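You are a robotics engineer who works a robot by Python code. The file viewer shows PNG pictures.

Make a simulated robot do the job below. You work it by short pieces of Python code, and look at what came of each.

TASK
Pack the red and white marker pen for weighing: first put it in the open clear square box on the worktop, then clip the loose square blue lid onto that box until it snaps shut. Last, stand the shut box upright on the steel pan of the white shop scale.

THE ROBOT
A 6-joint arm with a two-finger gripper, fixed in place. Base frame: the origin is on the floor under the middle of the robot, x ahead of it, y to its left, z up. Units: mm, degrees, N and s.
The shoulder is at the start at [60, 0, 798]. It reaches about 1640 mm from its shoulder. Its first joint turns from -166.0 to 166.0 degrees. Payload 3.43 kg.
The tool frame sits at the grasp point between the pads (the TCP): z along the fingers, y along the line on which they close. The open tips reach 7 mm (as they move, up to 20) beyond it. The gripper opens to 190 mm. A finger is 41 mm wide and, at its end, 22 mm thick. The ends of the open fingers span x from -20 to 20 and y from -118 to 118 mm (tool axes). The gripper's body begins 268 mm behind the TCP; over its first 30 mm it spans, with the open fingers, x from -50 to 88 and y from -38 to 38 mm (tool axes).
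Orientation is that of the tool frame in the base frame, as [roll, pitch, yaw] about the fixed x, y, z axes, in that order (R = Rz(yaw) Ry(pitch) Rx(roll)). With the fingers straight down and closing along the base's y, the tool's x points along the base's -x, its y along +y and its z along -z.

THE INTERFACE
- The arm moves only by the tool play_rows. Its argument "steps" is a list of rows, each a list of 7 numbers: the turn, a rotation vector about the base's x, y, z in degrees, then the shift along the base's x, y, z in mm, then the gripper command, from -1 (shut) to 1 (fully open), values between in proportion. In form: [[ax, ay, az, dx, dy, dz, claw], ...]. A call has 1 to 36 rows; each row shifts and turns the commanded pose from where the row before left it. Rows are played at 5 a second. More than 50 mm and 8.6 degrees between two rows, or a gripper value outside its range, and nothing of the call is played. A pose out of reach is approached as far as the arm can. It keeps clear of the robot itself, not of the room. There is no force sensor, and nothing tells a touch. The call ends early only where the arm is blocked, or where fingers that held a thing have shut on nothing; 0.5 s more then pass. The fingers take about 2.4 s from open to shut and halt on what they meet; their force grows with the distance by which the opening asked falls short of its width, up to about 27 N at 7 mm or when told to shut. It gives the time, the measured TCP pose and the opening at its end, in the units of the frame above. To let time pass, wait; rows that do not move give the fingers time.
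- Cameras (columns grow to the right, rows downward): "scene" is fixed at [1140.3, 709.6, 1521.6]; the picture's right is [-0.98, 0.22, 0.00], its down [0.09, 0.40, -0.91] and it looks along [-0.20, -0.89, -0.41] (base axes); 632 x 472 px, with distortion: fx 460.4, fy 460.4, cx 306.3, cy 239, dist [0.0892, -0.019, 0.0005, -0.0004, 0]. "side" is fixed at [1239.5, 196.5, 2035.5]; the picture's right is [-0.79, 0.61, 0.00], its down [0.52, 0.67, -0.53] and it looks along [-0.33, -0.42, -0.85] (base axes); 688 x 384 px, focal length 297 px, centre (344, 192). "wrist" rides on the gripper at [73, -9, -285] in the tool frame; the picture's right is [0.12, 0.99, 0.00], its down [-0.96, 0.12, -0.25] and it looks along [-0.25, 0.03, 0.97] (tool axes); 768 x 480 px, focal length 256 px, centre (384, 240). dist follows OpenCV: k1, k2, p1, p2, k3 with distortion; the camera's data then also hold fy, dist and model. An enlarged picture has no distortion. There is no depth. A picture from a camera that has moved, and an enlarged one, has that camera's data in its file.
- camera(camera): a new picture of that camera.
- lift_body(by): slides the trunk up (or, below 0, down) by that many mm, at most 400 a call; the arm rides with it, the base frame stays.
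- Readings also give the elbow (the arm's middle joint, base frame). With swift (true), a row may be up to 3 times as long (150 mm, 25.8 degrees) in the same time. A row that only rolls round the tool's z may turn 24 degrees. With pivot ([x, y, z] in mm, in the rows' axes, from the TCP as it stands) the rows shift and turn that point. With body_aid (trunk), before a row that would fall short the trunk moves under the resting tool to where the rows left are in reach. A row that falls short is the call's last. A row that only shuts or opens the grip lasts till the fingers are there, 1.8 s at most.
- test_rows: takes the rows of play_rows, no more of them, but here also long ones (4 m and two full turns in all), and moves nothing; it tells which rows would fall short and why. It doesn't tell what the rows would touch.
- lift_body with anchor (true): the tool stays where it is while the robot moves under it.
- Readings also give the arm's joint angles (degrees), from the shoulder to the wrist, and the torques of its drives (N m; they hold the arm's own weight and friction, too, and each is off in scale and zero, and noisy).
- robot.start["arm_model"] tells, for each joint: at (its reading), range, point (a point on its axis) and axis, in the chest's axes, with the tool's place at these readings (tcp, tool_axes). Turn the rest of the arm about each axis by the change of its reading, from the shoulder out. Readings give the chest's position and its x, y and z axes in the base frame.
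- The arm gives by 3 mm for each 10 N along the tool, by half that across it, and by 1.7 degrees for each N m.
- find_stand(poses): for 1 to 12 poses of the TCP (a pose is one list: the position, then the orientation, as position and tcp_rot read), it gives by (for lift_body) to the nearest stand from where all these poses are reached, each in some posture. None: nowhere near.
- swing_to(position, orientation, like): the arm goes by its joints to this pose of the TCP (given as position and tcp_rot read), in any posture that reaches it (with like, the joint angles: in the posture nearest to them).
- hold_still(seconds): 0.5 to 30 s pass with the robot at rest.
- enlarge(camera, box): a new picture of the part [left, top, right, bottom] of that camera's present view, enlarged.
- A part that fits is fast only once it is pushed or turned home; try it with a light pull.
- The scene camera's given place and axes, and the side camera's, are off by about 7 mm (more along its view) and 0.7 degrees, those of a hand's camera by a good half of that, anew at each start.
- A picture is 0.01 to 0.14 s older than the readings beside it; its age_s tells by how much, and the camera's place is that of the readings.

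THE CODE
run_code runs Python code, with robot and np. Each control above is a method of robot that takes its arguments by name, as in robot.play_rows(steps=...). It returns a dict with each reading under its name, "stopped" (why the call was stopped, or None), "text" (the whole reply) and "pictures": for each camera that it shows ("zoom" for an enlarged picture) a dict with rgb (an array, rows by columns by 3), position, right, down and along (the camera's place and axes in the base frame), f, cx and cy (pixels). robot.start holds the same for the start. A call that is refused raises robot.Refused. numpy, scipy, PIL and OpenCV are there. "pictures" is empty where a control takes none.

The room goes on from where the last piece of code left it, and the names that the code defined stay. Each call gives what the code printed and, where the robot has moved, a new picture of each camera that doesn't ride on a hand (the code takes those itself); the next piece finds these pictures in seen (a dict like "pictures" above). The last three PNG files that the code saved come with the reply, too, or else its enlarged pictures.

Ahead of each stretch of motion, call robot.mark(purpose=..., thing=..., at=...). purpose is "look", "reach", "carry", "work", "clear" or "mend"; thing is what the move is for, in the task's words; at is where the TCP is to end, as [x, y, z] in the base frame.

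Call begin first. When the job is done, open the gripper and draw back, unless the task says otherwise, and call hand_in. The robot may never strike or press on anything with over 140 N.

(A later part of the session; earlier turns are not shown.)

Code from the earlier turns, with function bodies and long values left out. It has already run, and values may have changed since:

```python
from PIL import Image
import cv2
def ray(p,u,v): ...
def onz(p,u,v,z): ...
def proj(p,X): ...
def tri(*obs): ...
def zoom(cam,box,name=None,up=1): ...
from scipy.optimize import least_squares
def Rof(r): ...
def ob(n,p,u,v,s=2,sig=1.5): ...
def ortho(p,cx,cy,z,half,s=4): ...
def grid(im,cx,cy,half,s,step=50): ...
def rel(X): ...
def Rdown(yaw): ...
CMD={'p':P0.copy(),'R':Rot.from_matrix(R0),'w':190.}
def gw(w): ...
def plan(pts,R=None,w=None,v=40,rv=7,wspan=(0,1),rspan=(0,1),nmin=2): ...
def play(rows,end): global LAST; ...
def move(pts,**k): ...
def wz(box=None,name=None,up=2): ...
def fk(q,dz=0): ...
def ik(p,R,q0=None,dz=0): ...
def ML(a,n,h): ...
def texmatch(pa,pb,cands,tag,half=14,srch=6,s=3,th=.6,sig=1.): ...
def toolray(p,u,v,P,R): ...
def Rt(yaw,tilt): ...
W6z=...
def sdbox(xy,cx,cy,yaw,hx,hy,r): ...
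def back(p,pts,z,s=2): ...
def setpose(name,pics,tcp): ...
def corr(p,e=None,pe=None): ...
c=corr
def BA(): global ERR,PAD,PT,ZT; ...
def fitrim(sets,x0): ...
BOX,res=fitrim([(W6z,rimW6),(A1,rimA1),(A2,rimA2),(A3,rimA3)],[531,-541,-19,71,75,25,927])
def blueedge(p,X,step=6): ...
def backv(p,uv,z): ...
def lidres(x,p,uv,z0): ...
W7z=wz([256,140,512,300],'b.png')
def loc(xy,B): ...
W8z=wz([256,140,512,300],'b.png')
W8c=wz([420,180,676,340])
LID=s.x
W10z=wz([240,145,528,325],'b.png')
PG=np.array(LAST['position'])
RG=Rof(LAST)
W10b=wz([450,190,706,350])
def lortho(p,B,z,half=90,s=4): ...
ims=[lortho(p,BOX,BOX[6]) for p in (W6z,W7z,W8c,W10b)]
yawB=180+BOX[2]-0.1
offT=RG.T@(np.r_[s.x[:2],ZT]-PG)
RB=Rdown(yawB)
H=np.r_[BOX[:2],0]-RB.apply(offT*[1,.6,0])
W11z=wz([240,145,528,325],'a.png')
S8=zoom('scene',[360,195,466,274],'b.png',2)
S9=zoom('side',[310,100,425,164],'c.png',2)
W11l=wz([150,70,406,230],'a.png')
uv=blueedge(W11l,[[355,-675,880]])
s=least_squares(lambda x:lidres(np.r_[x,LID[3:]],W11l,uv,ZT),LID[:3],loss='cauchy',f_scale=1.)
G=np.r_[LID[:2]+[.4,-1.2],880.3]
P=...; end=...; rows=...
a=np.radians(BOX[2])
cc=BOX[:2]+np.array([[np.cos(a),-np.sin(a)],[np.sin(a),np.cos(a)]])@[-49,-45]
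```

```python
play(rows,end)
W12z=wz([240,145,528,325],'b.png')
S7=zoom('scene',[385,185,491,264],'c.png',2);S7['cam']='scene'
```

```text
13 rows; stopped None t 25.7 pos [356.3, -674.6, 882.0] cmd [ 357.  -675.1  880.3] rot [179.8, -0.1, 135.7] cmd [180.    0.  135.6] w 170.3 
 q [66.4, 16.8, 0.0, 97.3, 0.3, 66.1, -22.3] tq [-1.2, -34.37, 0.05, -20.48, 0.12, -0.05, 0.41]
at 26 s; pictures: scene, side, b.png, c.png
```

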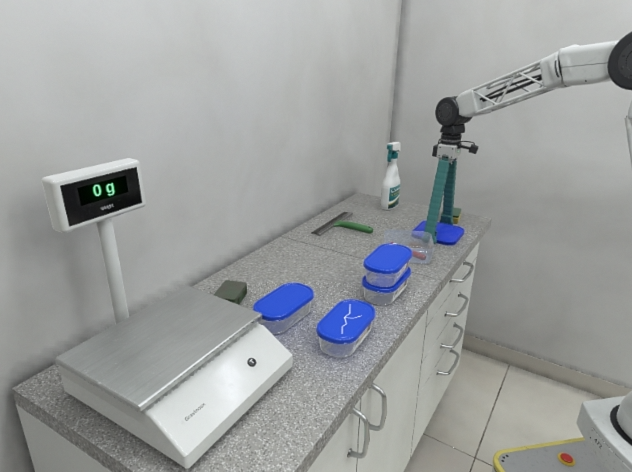

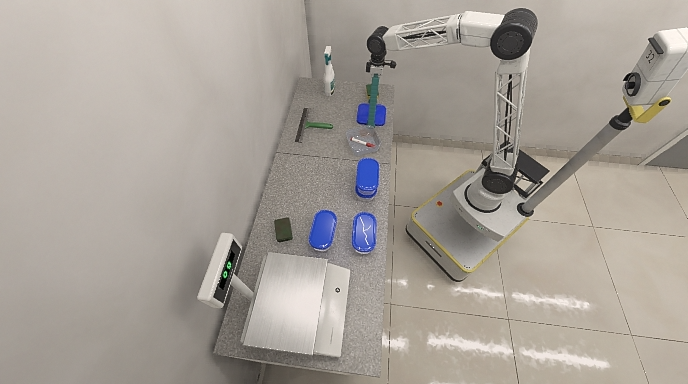

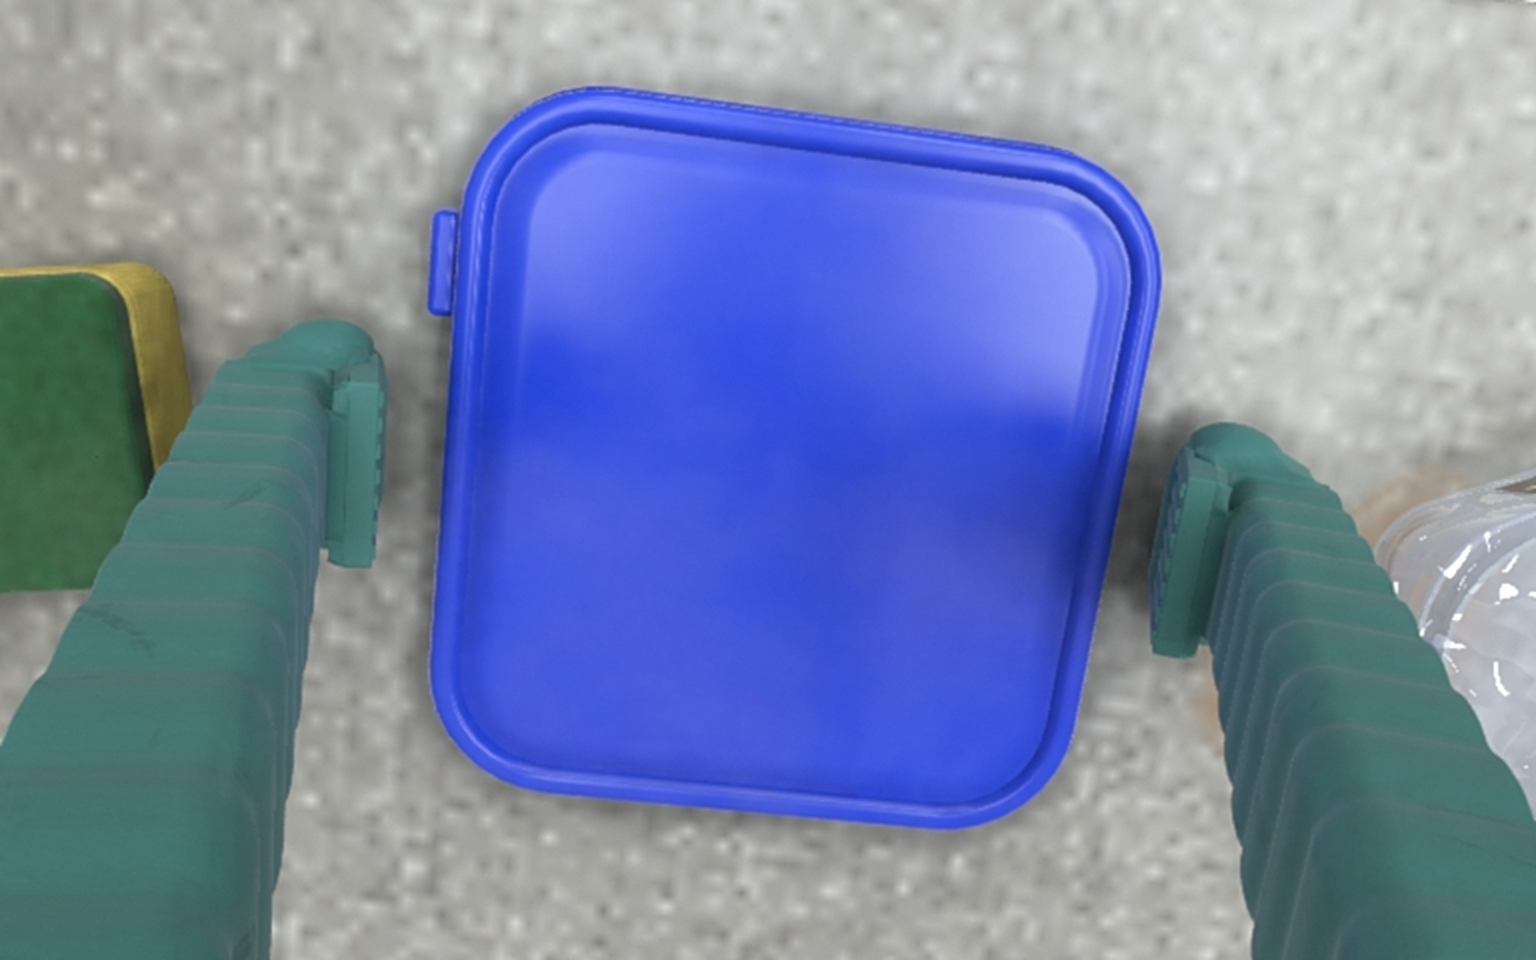

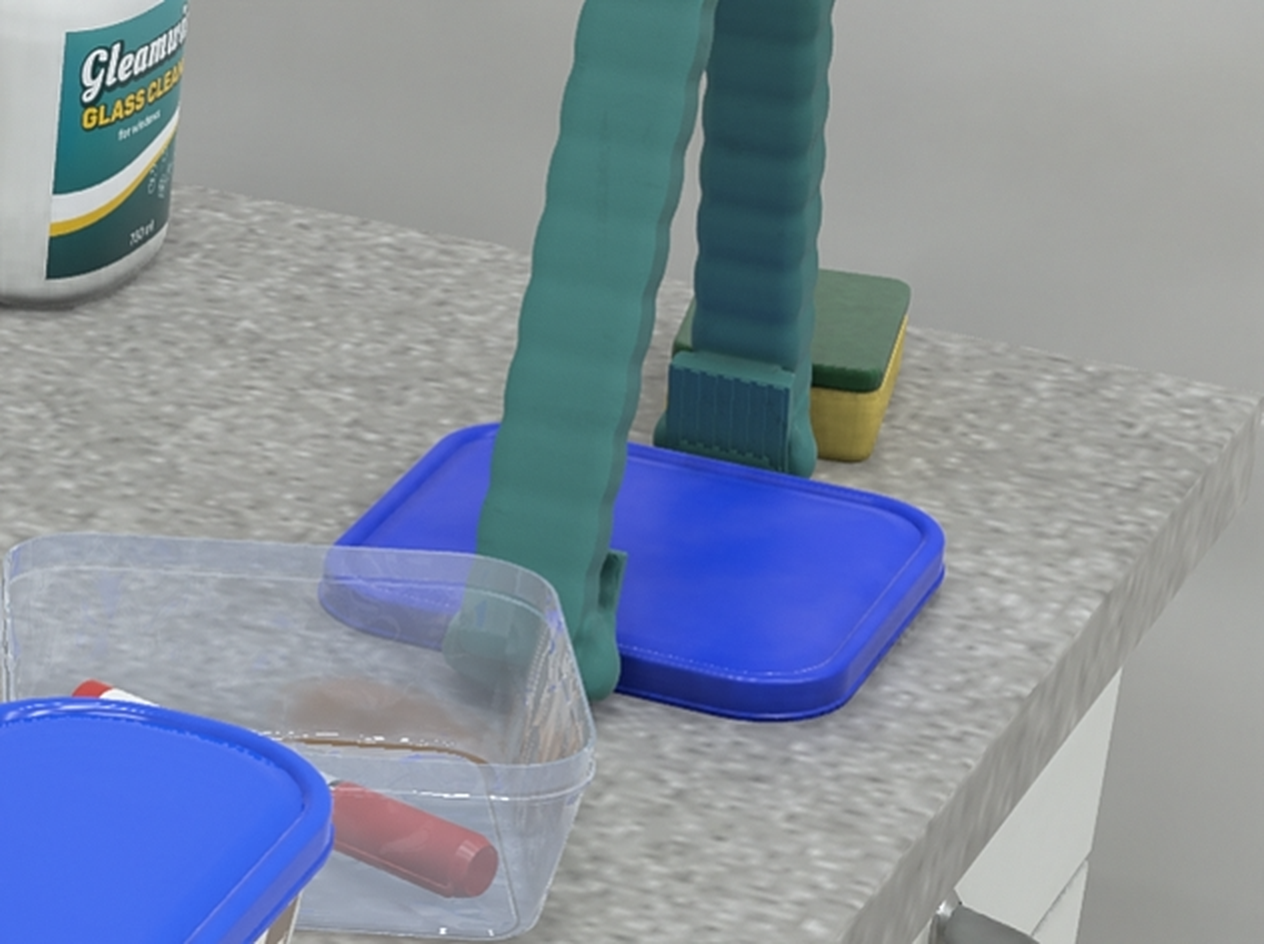

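```python
d=np.array([.3,.3,-1.5])
play([[0,0,0,*map(float,d),gw(154)]],dict(p=CMD['p']+d,w=154))
play([[0,0,0,0,0,0,gw(144.5)]],dict(w=144.5))
W13z=wz([240,145,528,325],'b.png');PG=np.array(LAST['position']);RG=Rof(LAST)
S7=zoom('scene',[385,185,491,264],'c.png',2);S7['cam']='scene'
uv=blueedge(W13z,[[352,-681,880]])
s=least_squares(lambda x:lidres(np.r_[x,LID[5:]],W13z,uv,ZT),LID[:5],loss='cauchy',f_scale=.4);print(s.x.round(2),len(uv))
```

```text
1 rows; stopped None t 26.4 pos [356.5, -672.8, 883.3] cmd [ 357.3 -674.8  878.8] rot [-180.0, 0.0, 135.6] cmd [180.    0.  135.6] w 154.4 
 q [66.2, 16.7, 0.0, 97.3, 0.0, 66.0, -21.9] tq [-1.76, -31.21, 0.27, -16.26, 0.87, 0.48, 0.32]
1 rows; stopped None t 27.9 pos [357.3, -672.9, 884.3] cmd [ 357.3 -674.8  878.8] rot [179.7, 0.1, 135.7] cmd [180.    0.  135.6] w 149.1 
 q [66.3, 16.7, 0.0, 97.2, 0.4, 66.2, -22.2] tq [-2.11, -27.81, 0.31, -15.03, -0.04, -0.89, 0.37]
[ 355.78 -673.07  -44.86   78.74   75.12] 181
at 28 s; pictures: scene, side, b.png, c.png
```

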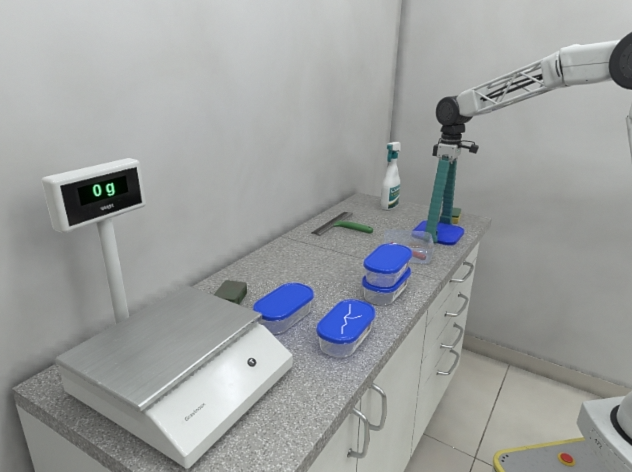

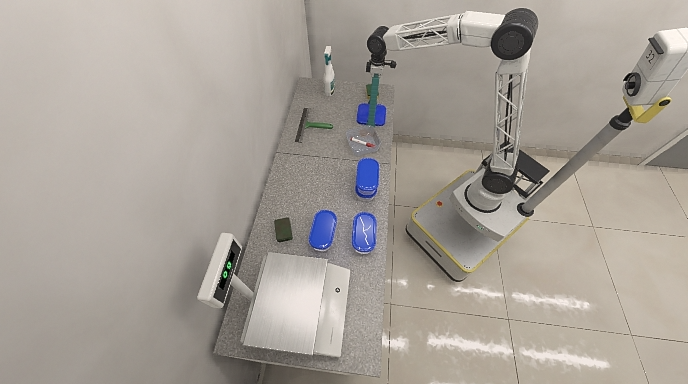

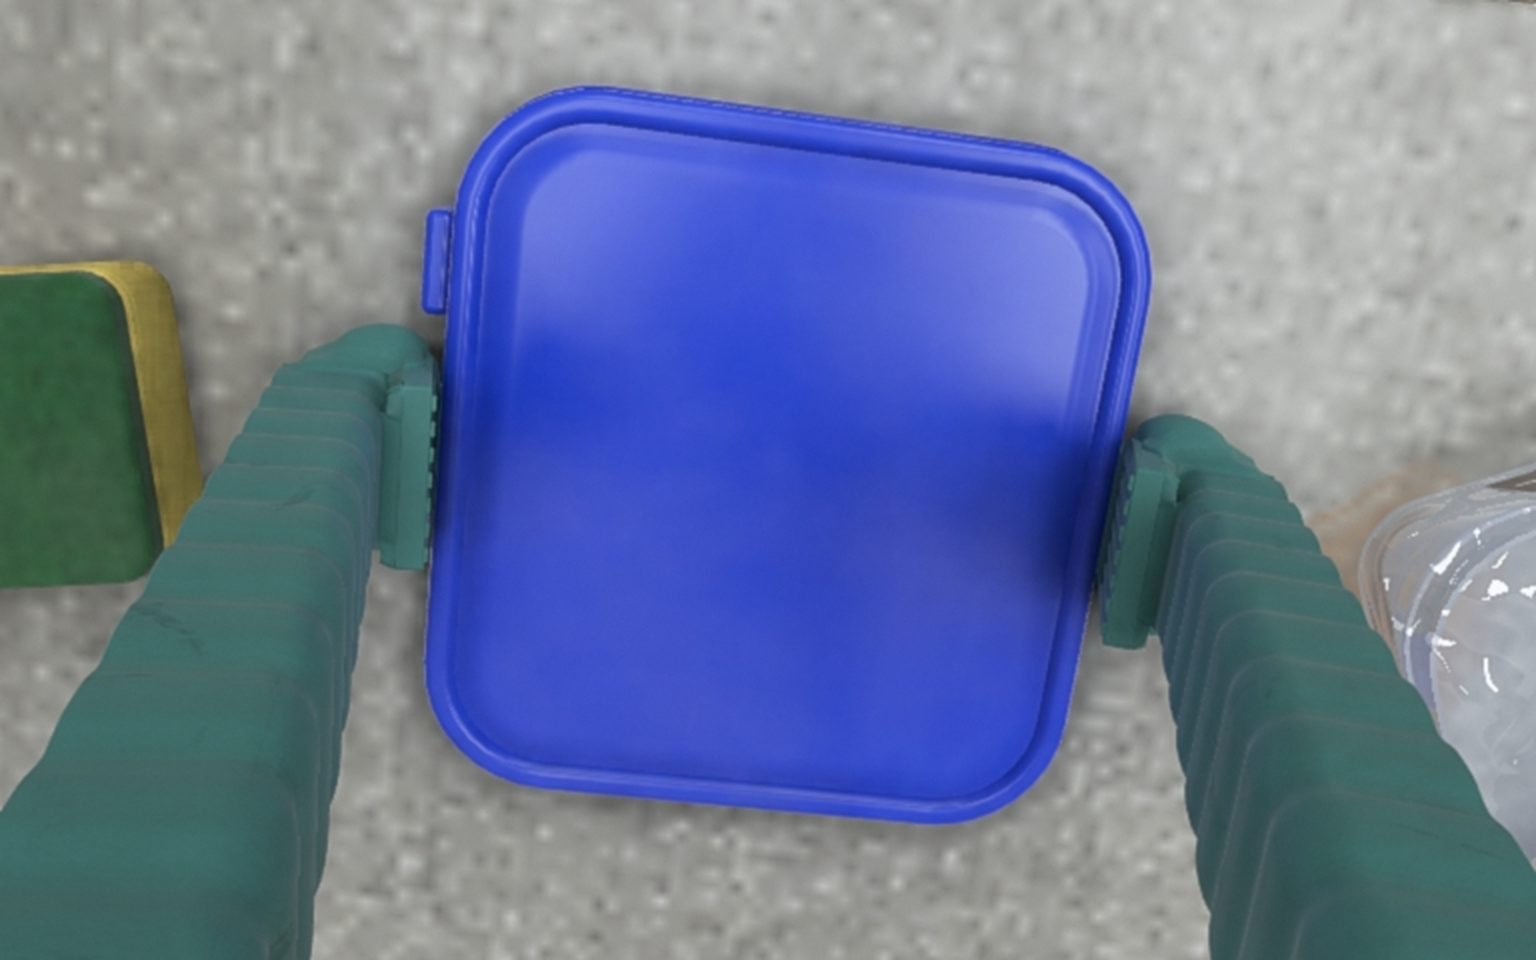

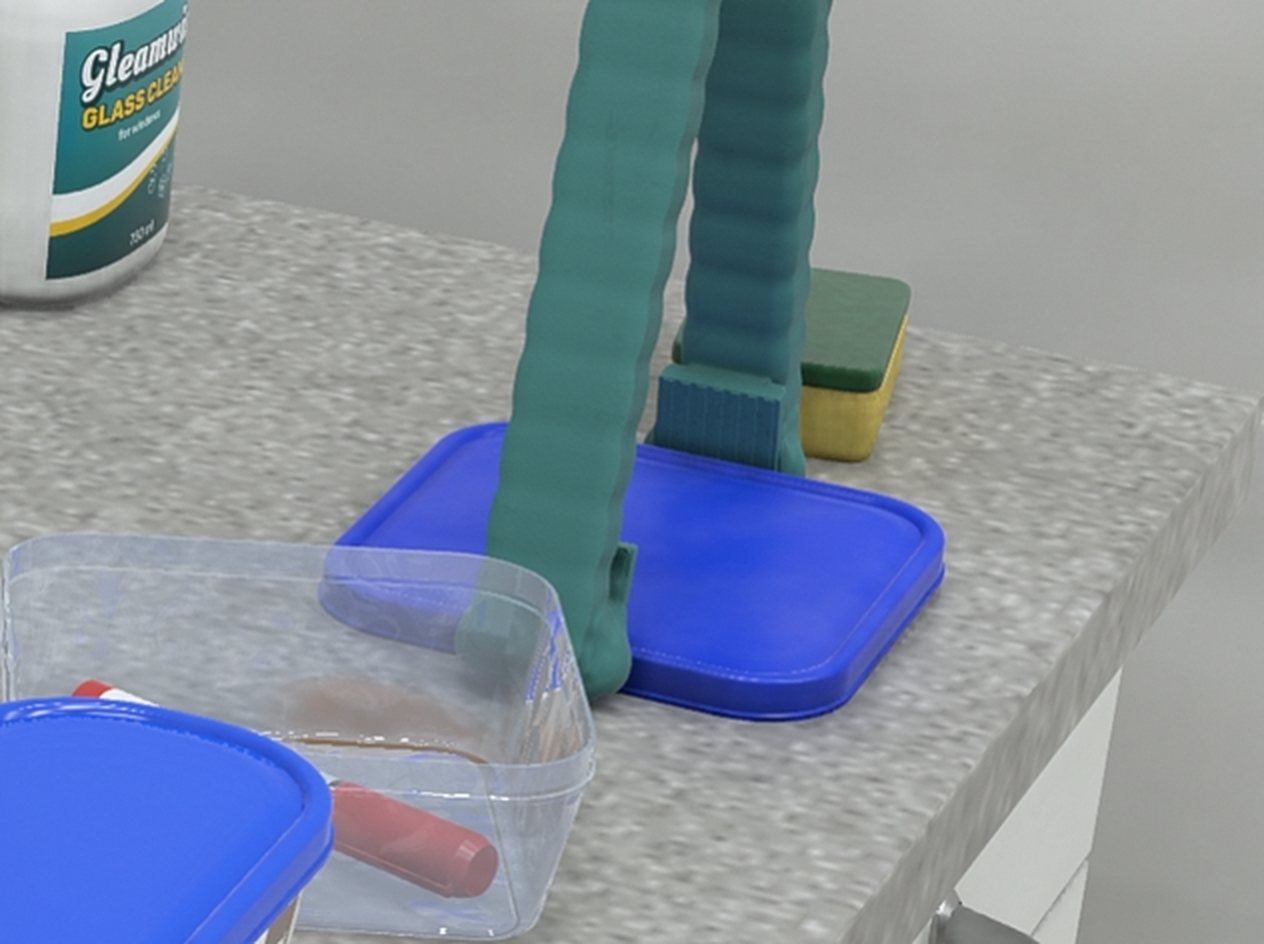

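```python
robot.mark(purpose='carry',thing='square blue lid',at=[float(H[0]),float(H[1]),926.])
g=gw(144.5)
play([[0,0,0,0,0,z,g] for z in (4,6,7)],dict(p=CMD['p']+[0,0,17]))
W14z=wz([240,145,528,325],'b.png')
S7=zoom('scene',[385,185,491,264],'c.png',2);S7['cam']='scene'
```

```text
3 rows; stopped None t 28.9 pos [356.6, -671.3, 896.8] cmd [ 357.3 -674.8  895.8] rot [179.7, 0.1, 135.7] cmd [180.    0.  135.6] w 148.6 
 q [66.3, 16.3, 0.0, 96.3, 0.3, 67.5, -22.2] tq [-1.22, -34.05, 0.33, -20.44, 0.17, -0.01, 0.38]
at 29 s; pictures: scene, side, b.png, c.png
```

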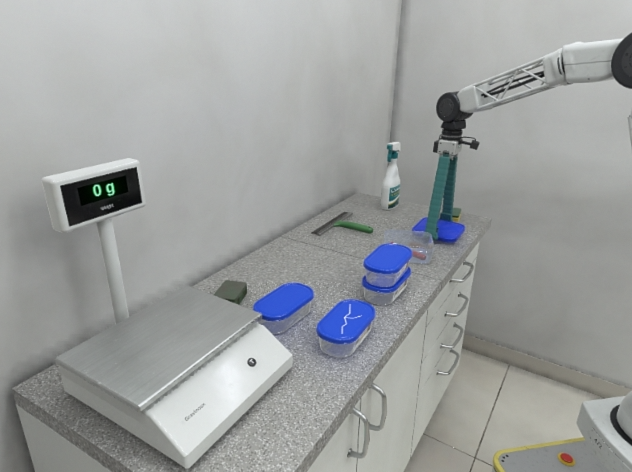

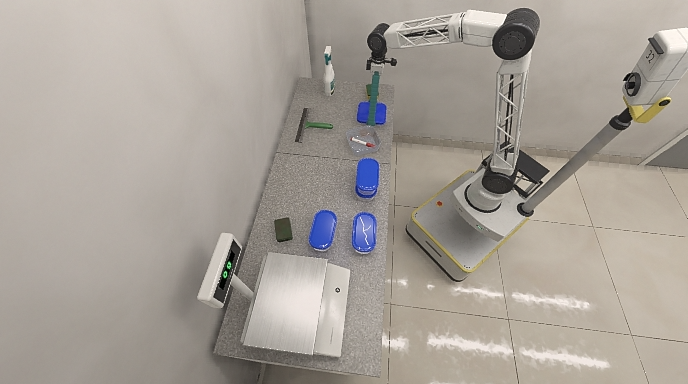

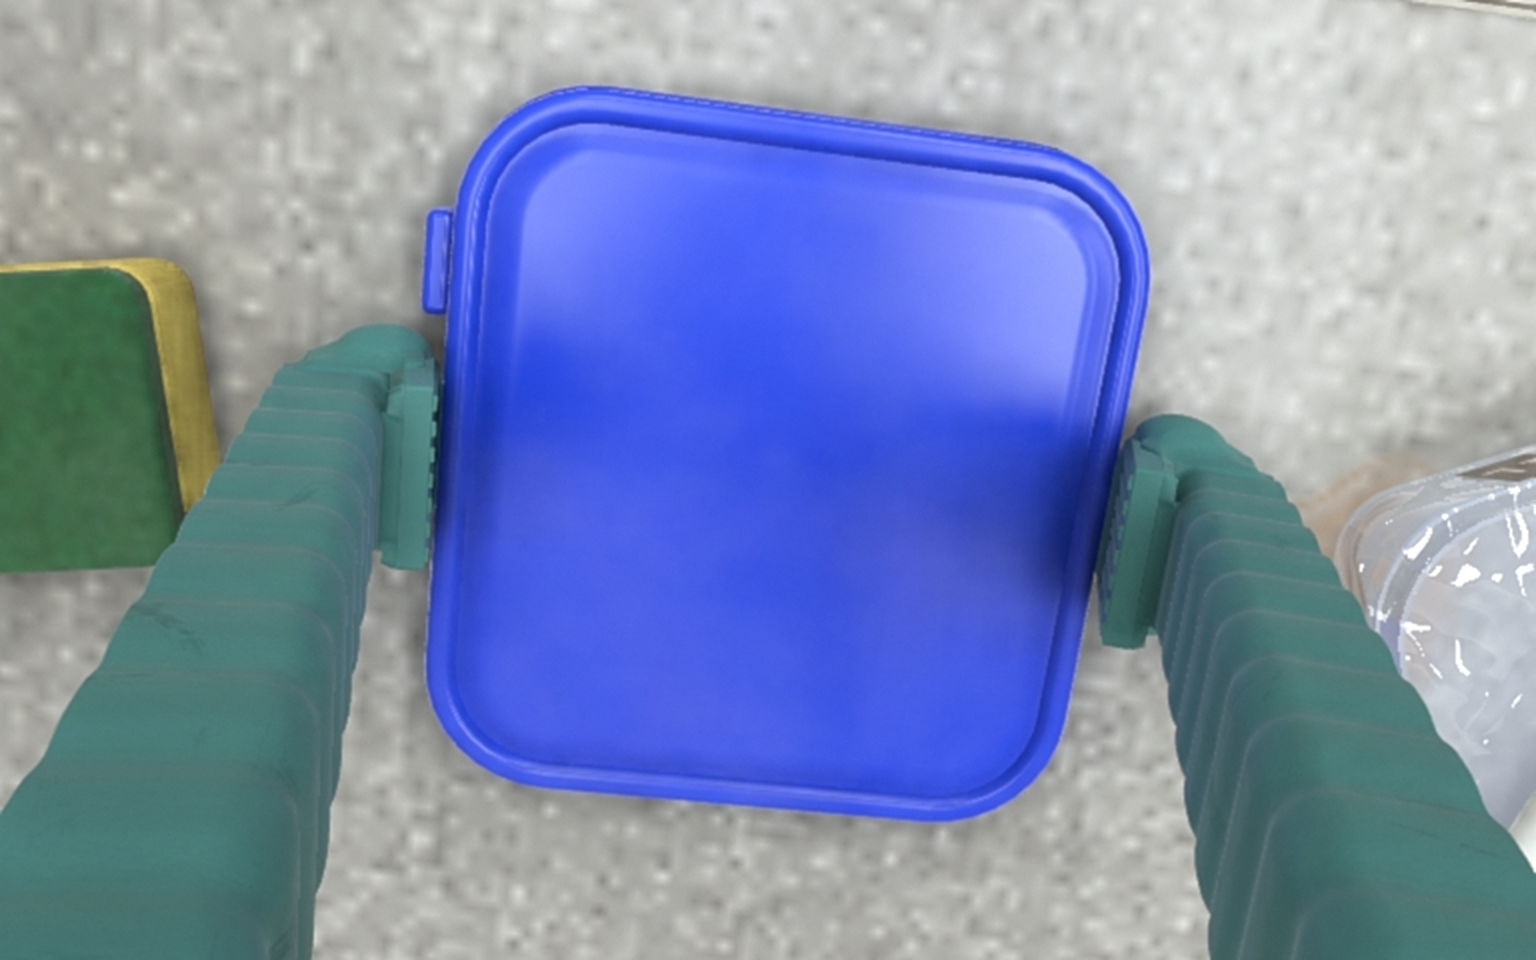

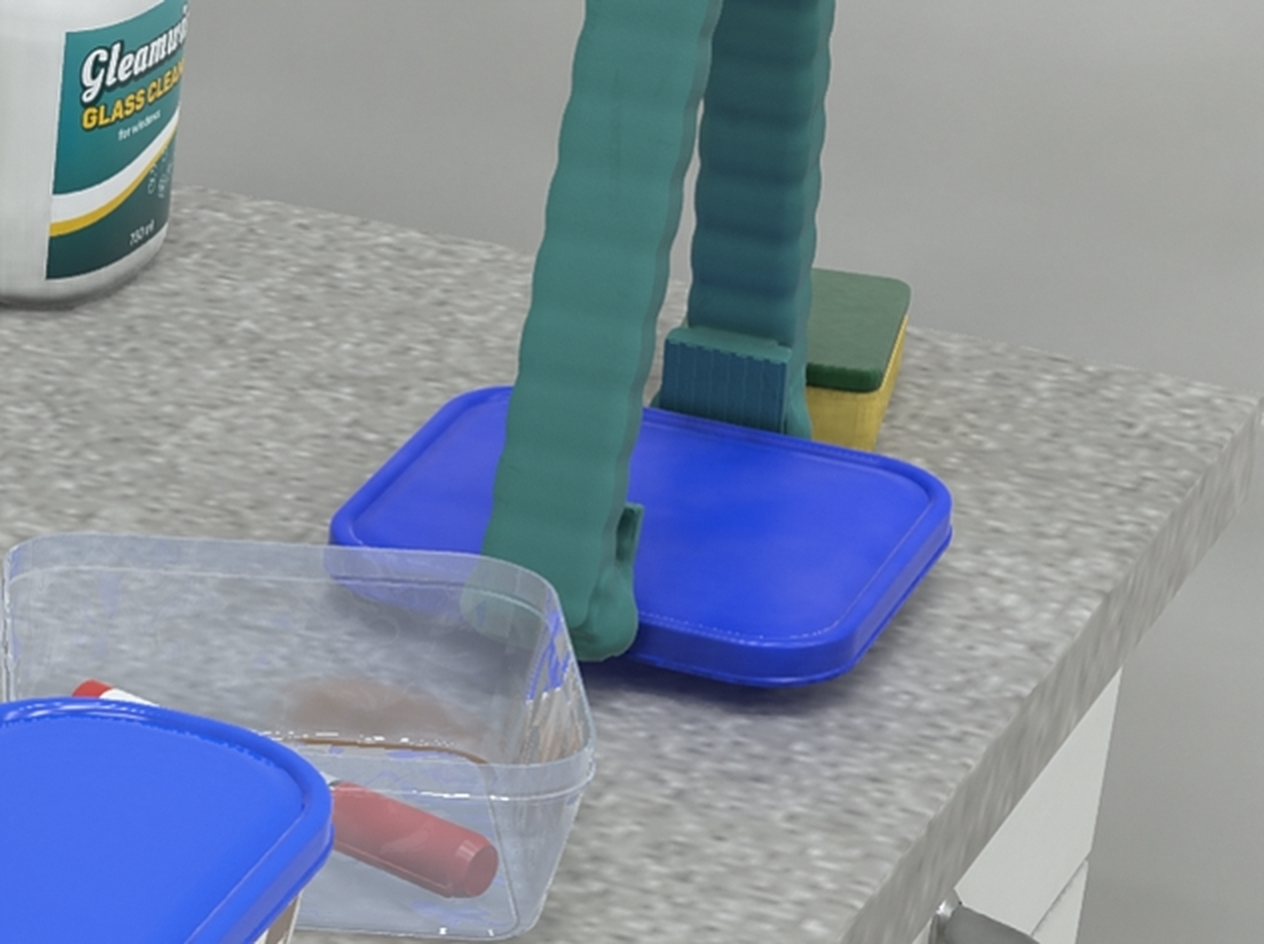

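```python
r=robot.enlarge(camera='wrist',box=[240,145,528,325]);W15z=r['pictures']['zoom'];W15z['cam']='wrist';print(r['text'][:300])
def toolcam(p,P,R):
    q=dict(p);q.pop('pose',None);q['position']=R.T@(p['position']-P)
    for k in ('right','down','along'): q[k]=R.T@p[k]
    return q
FL=np.diag([1,-1,-1.])
TC=toolcam(W14z,np.array(LAST['position']),Rof(LAST)@FL)   # frame: tool x, -tool y, up
def lidintool(p,show=True):
    q=dict(TC);q['rgb']=p['rgb'];uv=blueedge(q,[[0,0,0]],step=3)
    def f(x):
        Q=cv2.Rodrigues(np.radians(x[3:]))[0];return lidres(np.r_[0,0,0,LID[3:]],toolcam(q,x[:3],Q),uv,0)
    s=least_squares(f,[0,0,-15,0,0,0],loss='cauchy',f_scale=.3)
    return s.x.round(2),len(uv),np.median(np.abs(s.fun)).round(2)
for n,p in (('first grip',W10z),('open',W12z),('grip',W13z),('lifted',W14z),('now',W15z)): print(n,lidintool(p))
def fing(p):
    im=p['rgb'].astype(np.float32);t=(im[...,1]-im[...,0])/im.sum(2)
    m=np.clip((t-.02)/.1,0,1)
    return m[310:440,20:212].sum(1).mean().round(2),(m[310:440,20:212]*np.arange(20,212)).sum()/m[310:440,20:212].sum(),(m[400:470,560:700]).sum(1).mean()
for n,p in (('136',W11z),('first grip',W10z),('open',W12z),('grip',W13z),('lifted',W14z),('now',W15z)): print(n,fing(p))
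```

```text
2.67 times; it has an f, cx and cy of its own
first grip (array([ -1.47,   1.12, -15.11,   3.01,  -0.32,  -0.04]), 352, np.float64(0.1))
open (array([ -1.03,  -0.51, -12.77,   2.82,  -0.31,  -0.66]), 411, np.float64(0.09))
grip (array([ -1.02,   1.11, -14.6 ,   2.84,  -0.51,  -0.6 ]), 359, np.float64(0.1))
lifted (array([ -0.87,   1.16, -15.21,   3.24,  -0.43,  -0.53]), 356, np.float64(0.1))
now (array([ -0.88,   1.15, -15.24,   3.26,  -0.43,  -0.54]), 360, np.float64(0.1))
136 (np.float32(141.01), np.float64(108.11857300416862), np.float32(106.63365))
first grip (np.float32(136.72), np.float64(98.69113096273061), np.float32(95.74613))
open (np.float32(121.76), np.float64(82.47118354787118), np.float32(72.962555))
grip (np.float32(136.53), np.float64(98.19693109729727), np.float32(95.22895))
lifted (np.float32(136.32), np.float64(98.37057308931554), np.float32(94.90978))
now (np.float32(136.5), np.float64(98.42571810559926), np.float32(95.30484))
at 29 s; pictures: 101_zoom.png
```

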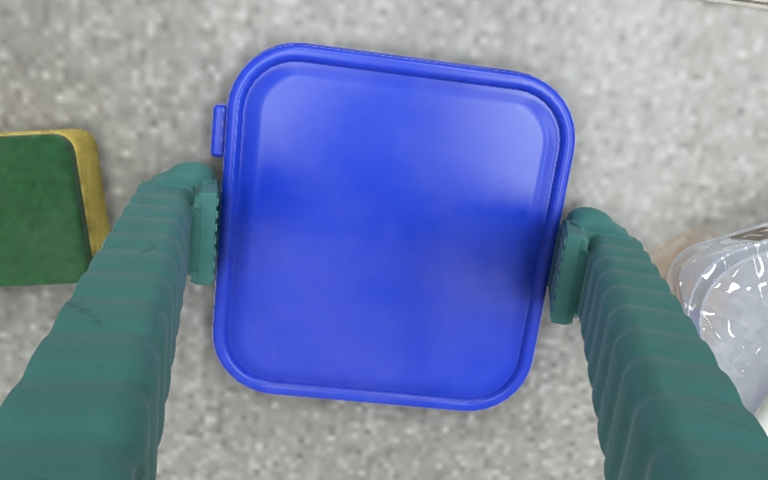

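```python
CMD['w']=147.7
RB=Rdown(160.6);H=np.array([529.3,-539.1,947.])
rows,P,end=plan([CMD['p']+[0,0,72],H+[-8,-6,26],H],R=RB,rspan=(.15,.85),v=36)
for p_ in P[1:]: print(loc(p_[:2],LID),p_[2].round())
play(rows,end)
W16z=wz([240,145,528,325],'a.png');setpose('16',[W16z],LAST['position'])
S8=zoom('scene',[360,195,466,274],'b.png',2);S8['cam']='scene'
S9=zoom('side',[310,100,425,164],'c.png',2);S9['cam']='side'
print(lidintool(W16z))
```

```text
[[1.2 0.3]] 905.0
[[2.  6.4]] 928.0
[[ 4.7 27.7]] 952.0
[[ 8.6 58.5]] 965.0
[[12.8 91.7]] 970.0
[[ 17.1 125.3]] 971.0
[[ 21.4 158.8]] 969.0
[[ 25.5 190.9]] 964.0
[[ 28.3 212.2]] 954.0
[[ 29.  217.2]] 947.0
10 rows; stopped None t 31.4 pos [529.3, -537.6, 944.6] cmd [ 529.3 -539.1  947. ] rot [-179.9, -0.2, 160.7] cmd [180.    0.  160.6] w 147.9 
 q [48.8, 13.6, 0.0, 94.4, -0.2, 72.1, -29.4] tq [-2.04, -31.47, 0.19, -20.42, -0.08, -0.18, 0.39]
Traceback (most recent call last):
  File "code34", line 12, in lidintool
    s=least_squares(f,[0,0,-15,0,0,0],loss='cauchy',f_scale=.3)
  File "code34", line 11, in f
    Q=cv2.Rodrigues(np.radians(x[3:]))[0];return lidres(np.r_[0,0,0,LID[3:]],toolcam(q,x[:3],Q),uv,0)
                                                 ~~~~~~^^^^^^^^^^^^^^^^^^^^^^^^^^^^^^^^^^^^^^^^^^^^^^
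  File "code22", line 22, in lidres
    return np.minimum(sdbox(backv(p,uv,z0+1),*x[:6]),sdbox(backv(p,uv,z0+x[6]),*x[:6])+x[7])
                            ~~~~~^^^^^^^^^^^
  File "code22", line 19, in backv
    q=c(p);d=((uv[:,:1]-q['cx'])*q['right']+(uv[:,1:]-q['cy'])*q['down'])/q['f']+q['along'];o=q['position']
               ~~^^^^^^
IndexError: too many indices for array: array is 1-dimensional, but 2 were indexed
at 31 s; pictures: scene, side, a.png, b.png, c.png
```

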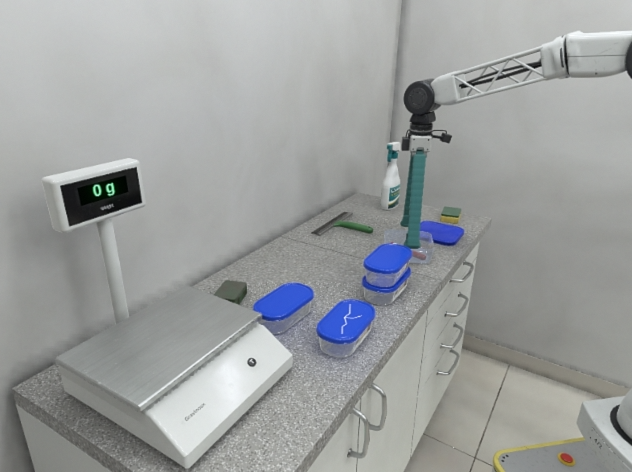

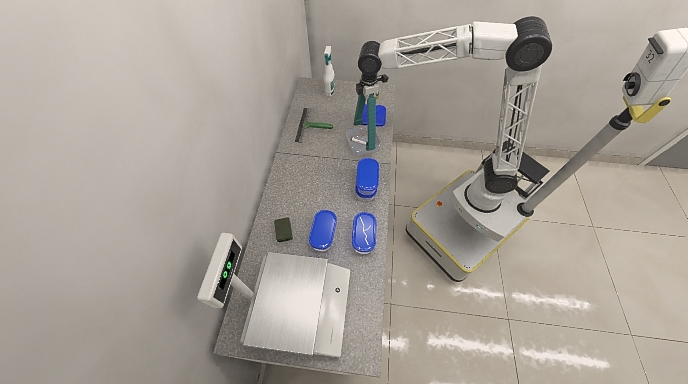

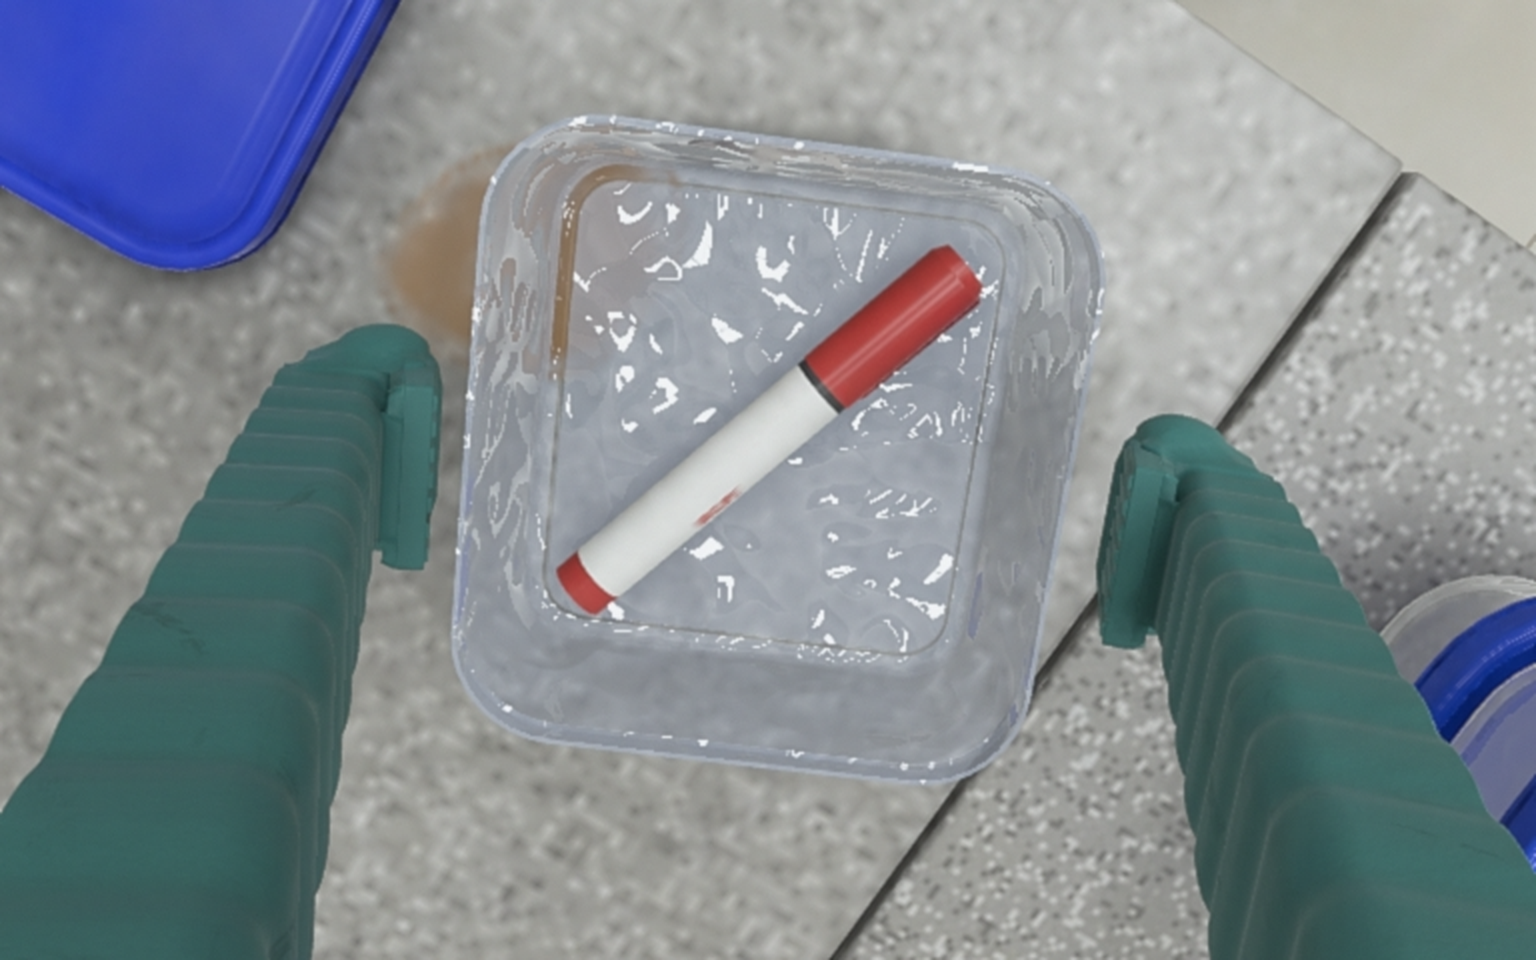

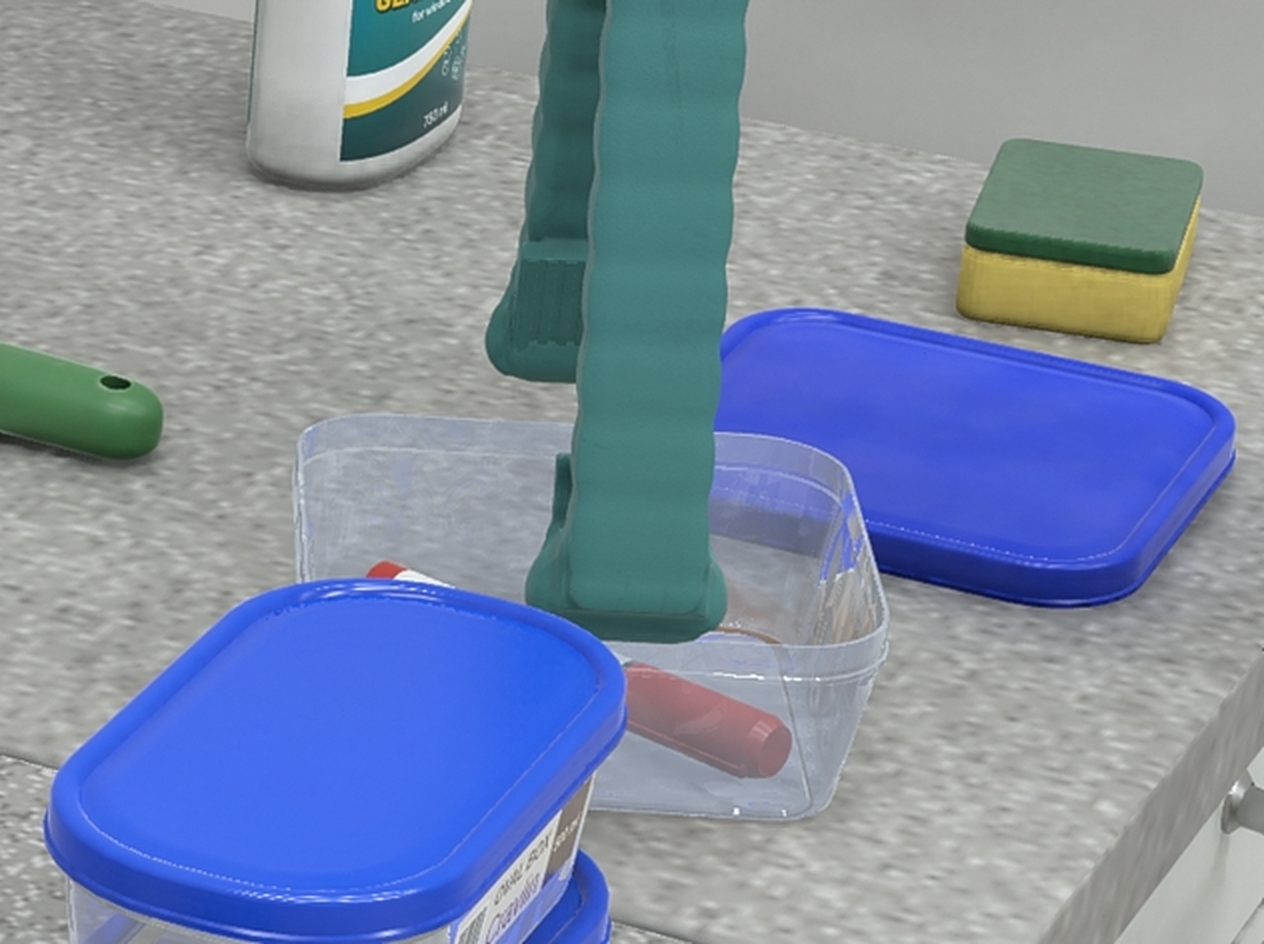

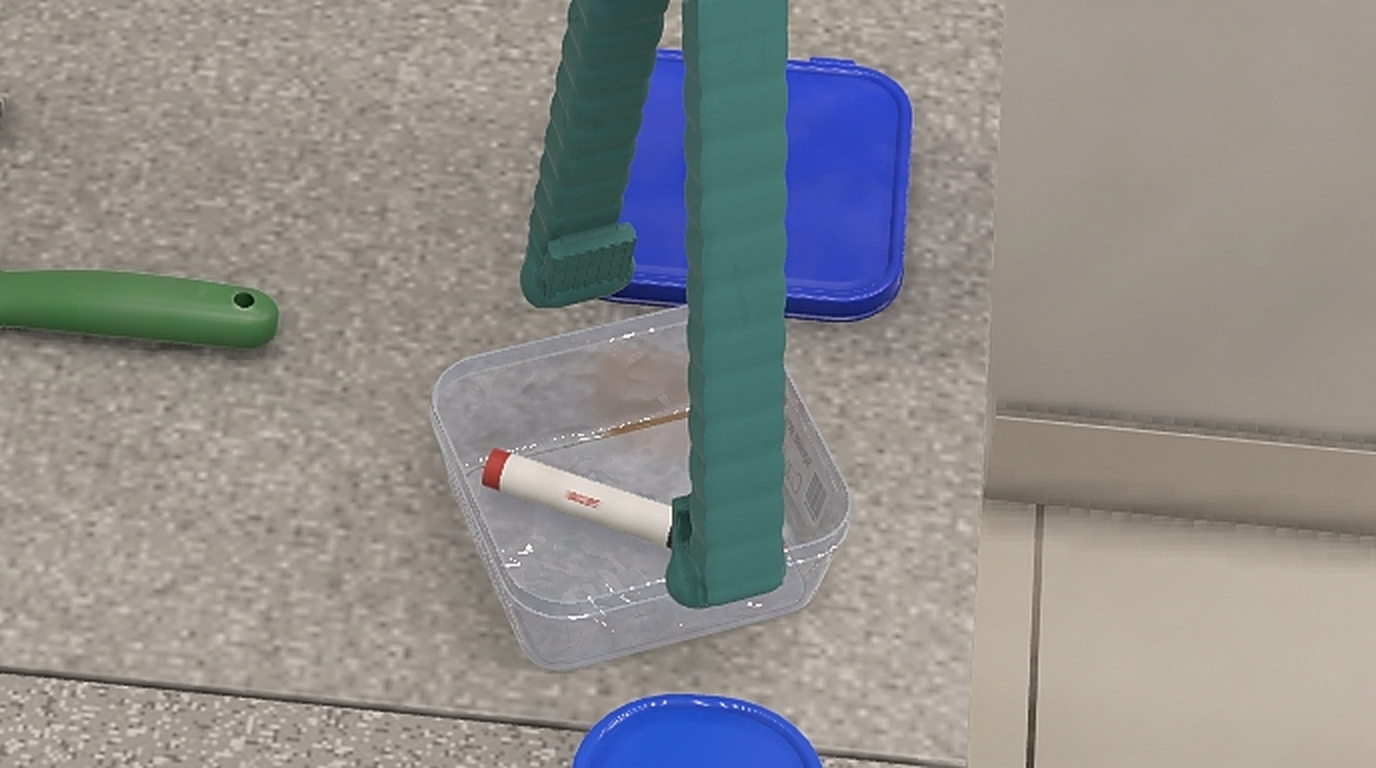

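```python
W16l=wz([150,60,406,220],'a.png');W16l['pose']='16'
print(texmatch(W6z,W16z,[(410,-560),(430,-510),(455,-465),(570,-450),(610,-480),(640,-560)],'tm'))
print(texmatch(W8z,W16l,[(410,-560),(380,-550),(440,-750)],'tn'))
print(texmatch(W11z,W16z,[(410,-560),(430,-510),(455,-465),(480,-420),(640,-560),(660,-600),(650,-510)],'to'))
uv=blueedge(W16l,[[355,-675,880]])
s=least_squares(lambda x:lidres(np.r_[x,LID[3:]],W16l,uv,ZT),LID[:3],loss='cauchy',f_scale=1.);print(s.x.round(2),len(uv),np.median(np.abs(s.fun)),loc(s.x[:2],LID))
LID[:3]=s.x
Image.fromarray(lortho(W16z,BOX,BOX[6],90,5)).save('b.png')
TILT=35
def out(B): return np.array([np.cos(np.radians(B[2])),np.sin(np.radians(B[2]))])
G=np.r_[LID[:2]+17*out(LID),889.3];R=Rt(180+LID[2],TILT)
rows,P,end=plan([CMD['p']+[-15,-12,45],np.r_[G[:2]-10*out(LID),992],np.r_[G[:2]-5*out(LID),930],G],R=R,w=166,wspan=(0,.4),rspan=(0.05,.75),v=32)
for p_ in P[1:]: print(loc(p_[:2],LID),p_[2].round())
print(ik(G,R),robot.test_rows(steps=rows)['text'])
```

```text
[]
[(410, -560, 0.95, -0.5, -0.7), (380, -550, 0.97, -0.5, -0.7)]
[(480, -420, 0.97, -0.0, 0.5), (640, -560, 0.91, 0.3, 0.3), (660, -600, 0.99, -0.4, 0.6), (650, -510, 0.93, 0.3, 0.1)]
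[ 358.96 -669.89  -44.15] 122 0.18951562030778657 [[-1.1  4.5]]
[[ 30.8 209.8]] 953.0
[[ 29.5 198.9]] 966.0
[[ 27. 177.]] 980.0
[[ 23.7 148.1]] 988.0
[[ 20.2 117.7]] 991.0
[[16.8 87.2]] 992.0
[[13.5 56.7]] 990.0
[[10.6 26.6]] 985.0
[[9.1 1.7]] 969.0
[[11.5  0. ]] 939.0
[[14.2 -0. ]] 913.0
[[16.3 -0. ]] 895.0
[[17. -0.]] 889.0
(array([ 74.8,   4.1,   0. , 123.2,  39.6,  27.3, -62.2]), 0.0) every row is in reach
at 31 s; pictures: scene, side, a.png, b.png
```

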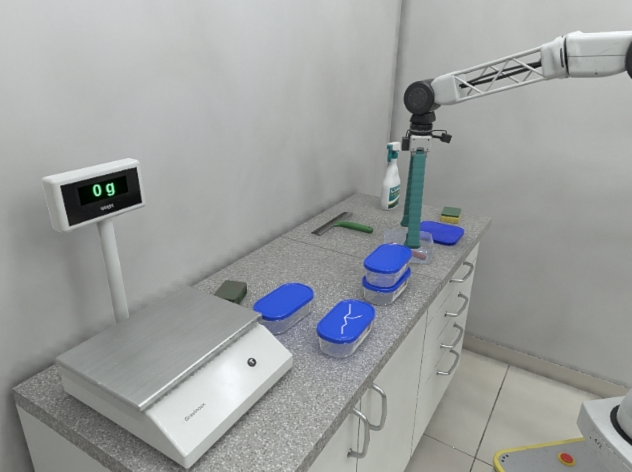

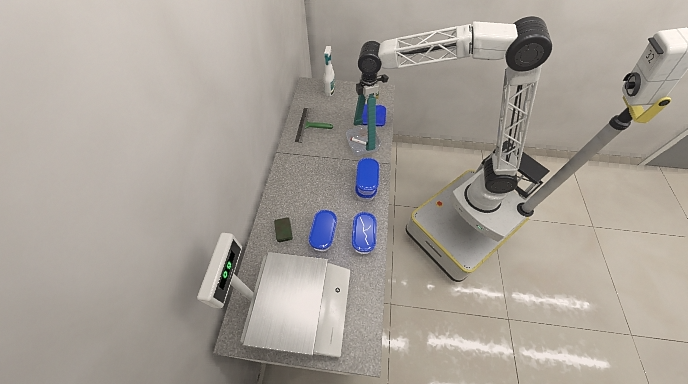

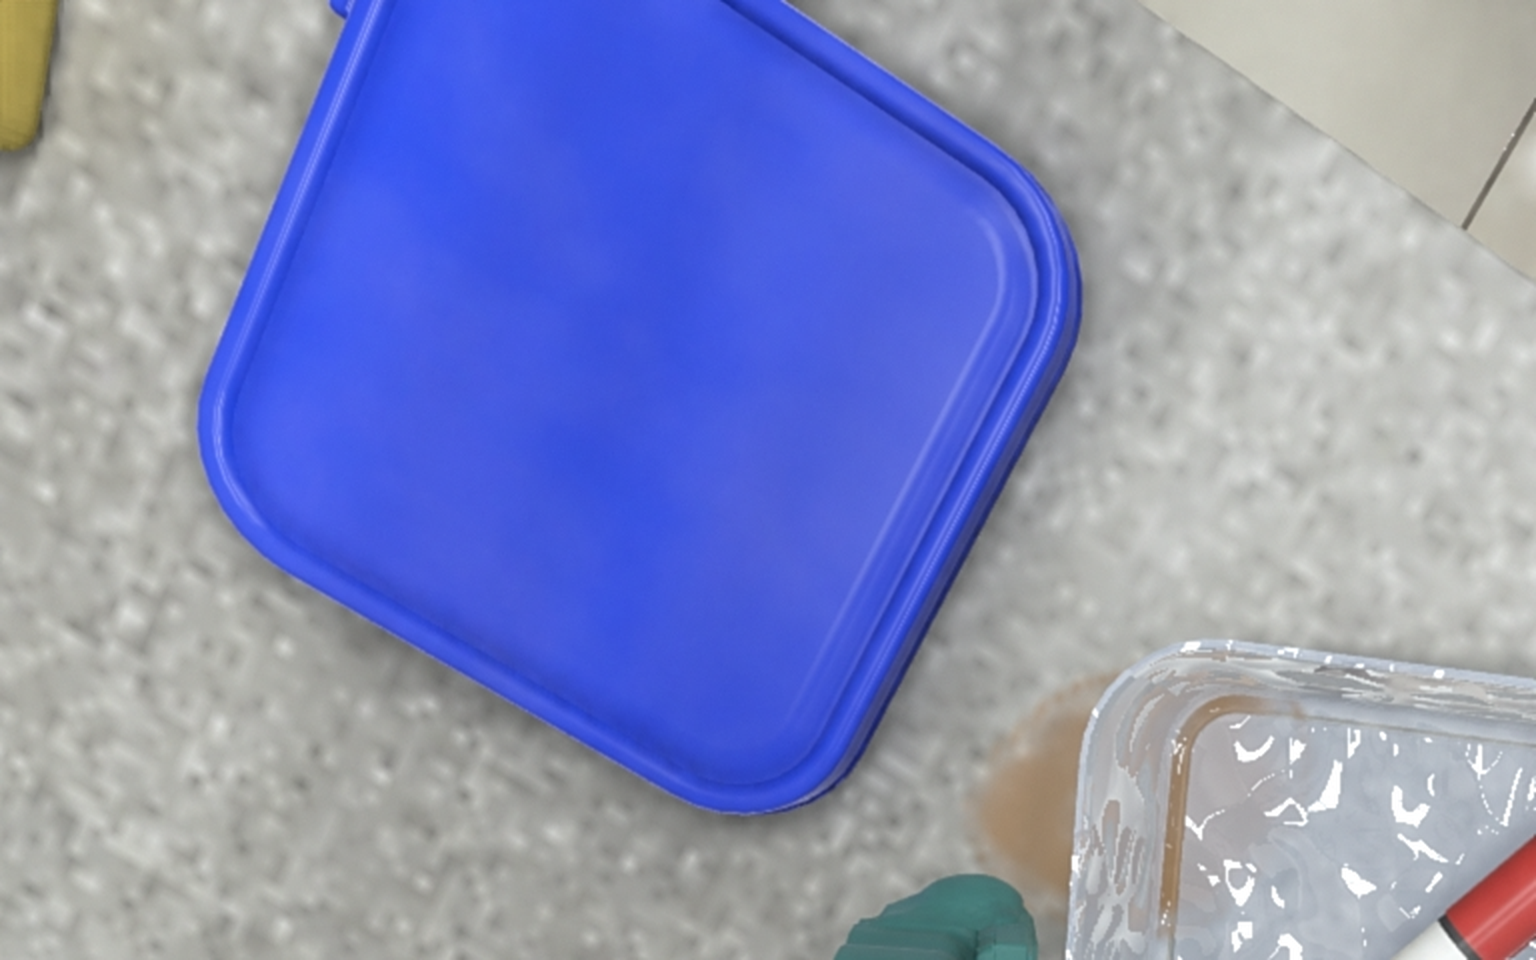

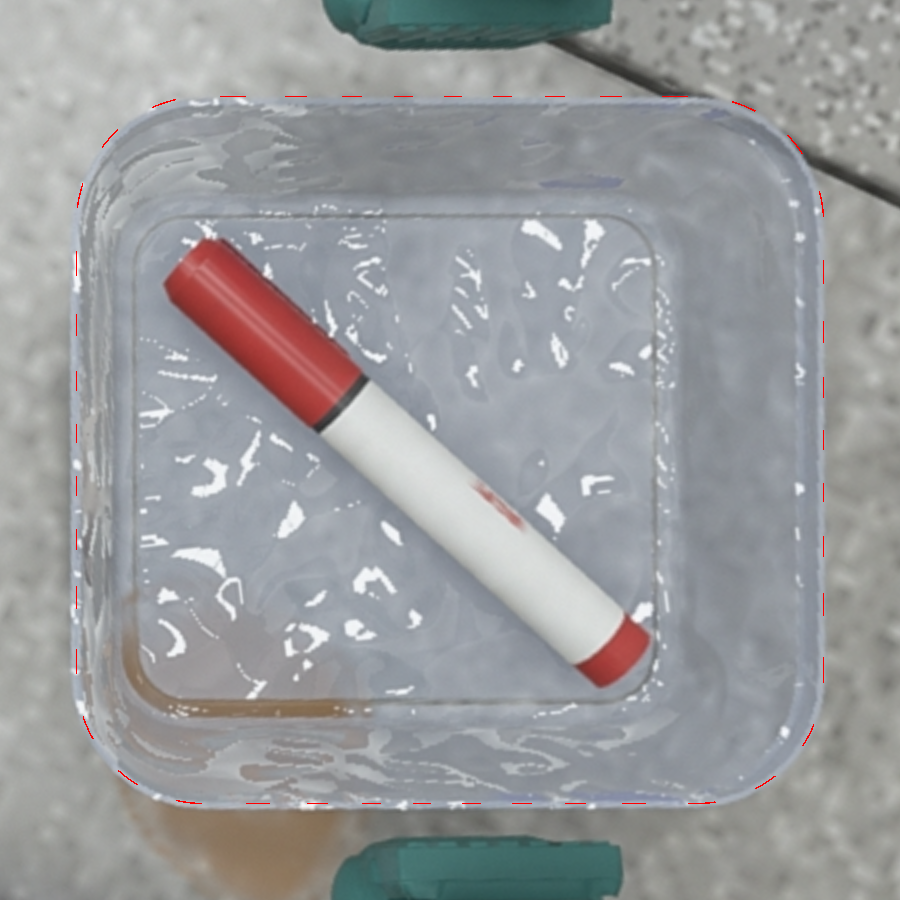

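```python
robot.mark(purpose='mend',thing='square blue lid',at=[float(x) for x in G])
play(rows,end)
W17z=wz([240,145,528,325],'b.png');setpose('17',[W17z],LAST['position'])
S7=zoom('scene',[385,185,491,264],'c.png',2);S7['cam']='scene'
S9=zoom('side',[320,80,435,144],'a.png',2);S9['cam']='side'
uv=blueedge(W17z,[[355,-675,880]])
s=least_squares(lambda x:lidres(np.r_[x,LID[3:]],W17z,uv,ZT),LID[:3],loss='cauchy',f_scale=.5);print(s.x.round(2),len(uv),np.median(np.abs(s.fun)),loc(np.array(LAST['position'][:2]),s.x))
```

```text
13 rows; stopped None t 34.4 pos [370.3, -679.2, 890.1] cmd [ 371.2 -681.7  889.3] rot [179.9, 34.9, 135.8] cmd [180.   35.  135.9] w 164.8 
 q [74.8, 3.9, 0.0, 123.1, 39.2, 27.6, -61.7] tq [-1.69, -19.9, 0.71, -19.39, 0.64, -0.7, 0.33]
[ 360.68 -669.14  -43.4 ] 186 0.7549148693121541 [[13.9 -0.7]]
at 34 s; pictures: scene, side, b.png, c.png, a.png
```

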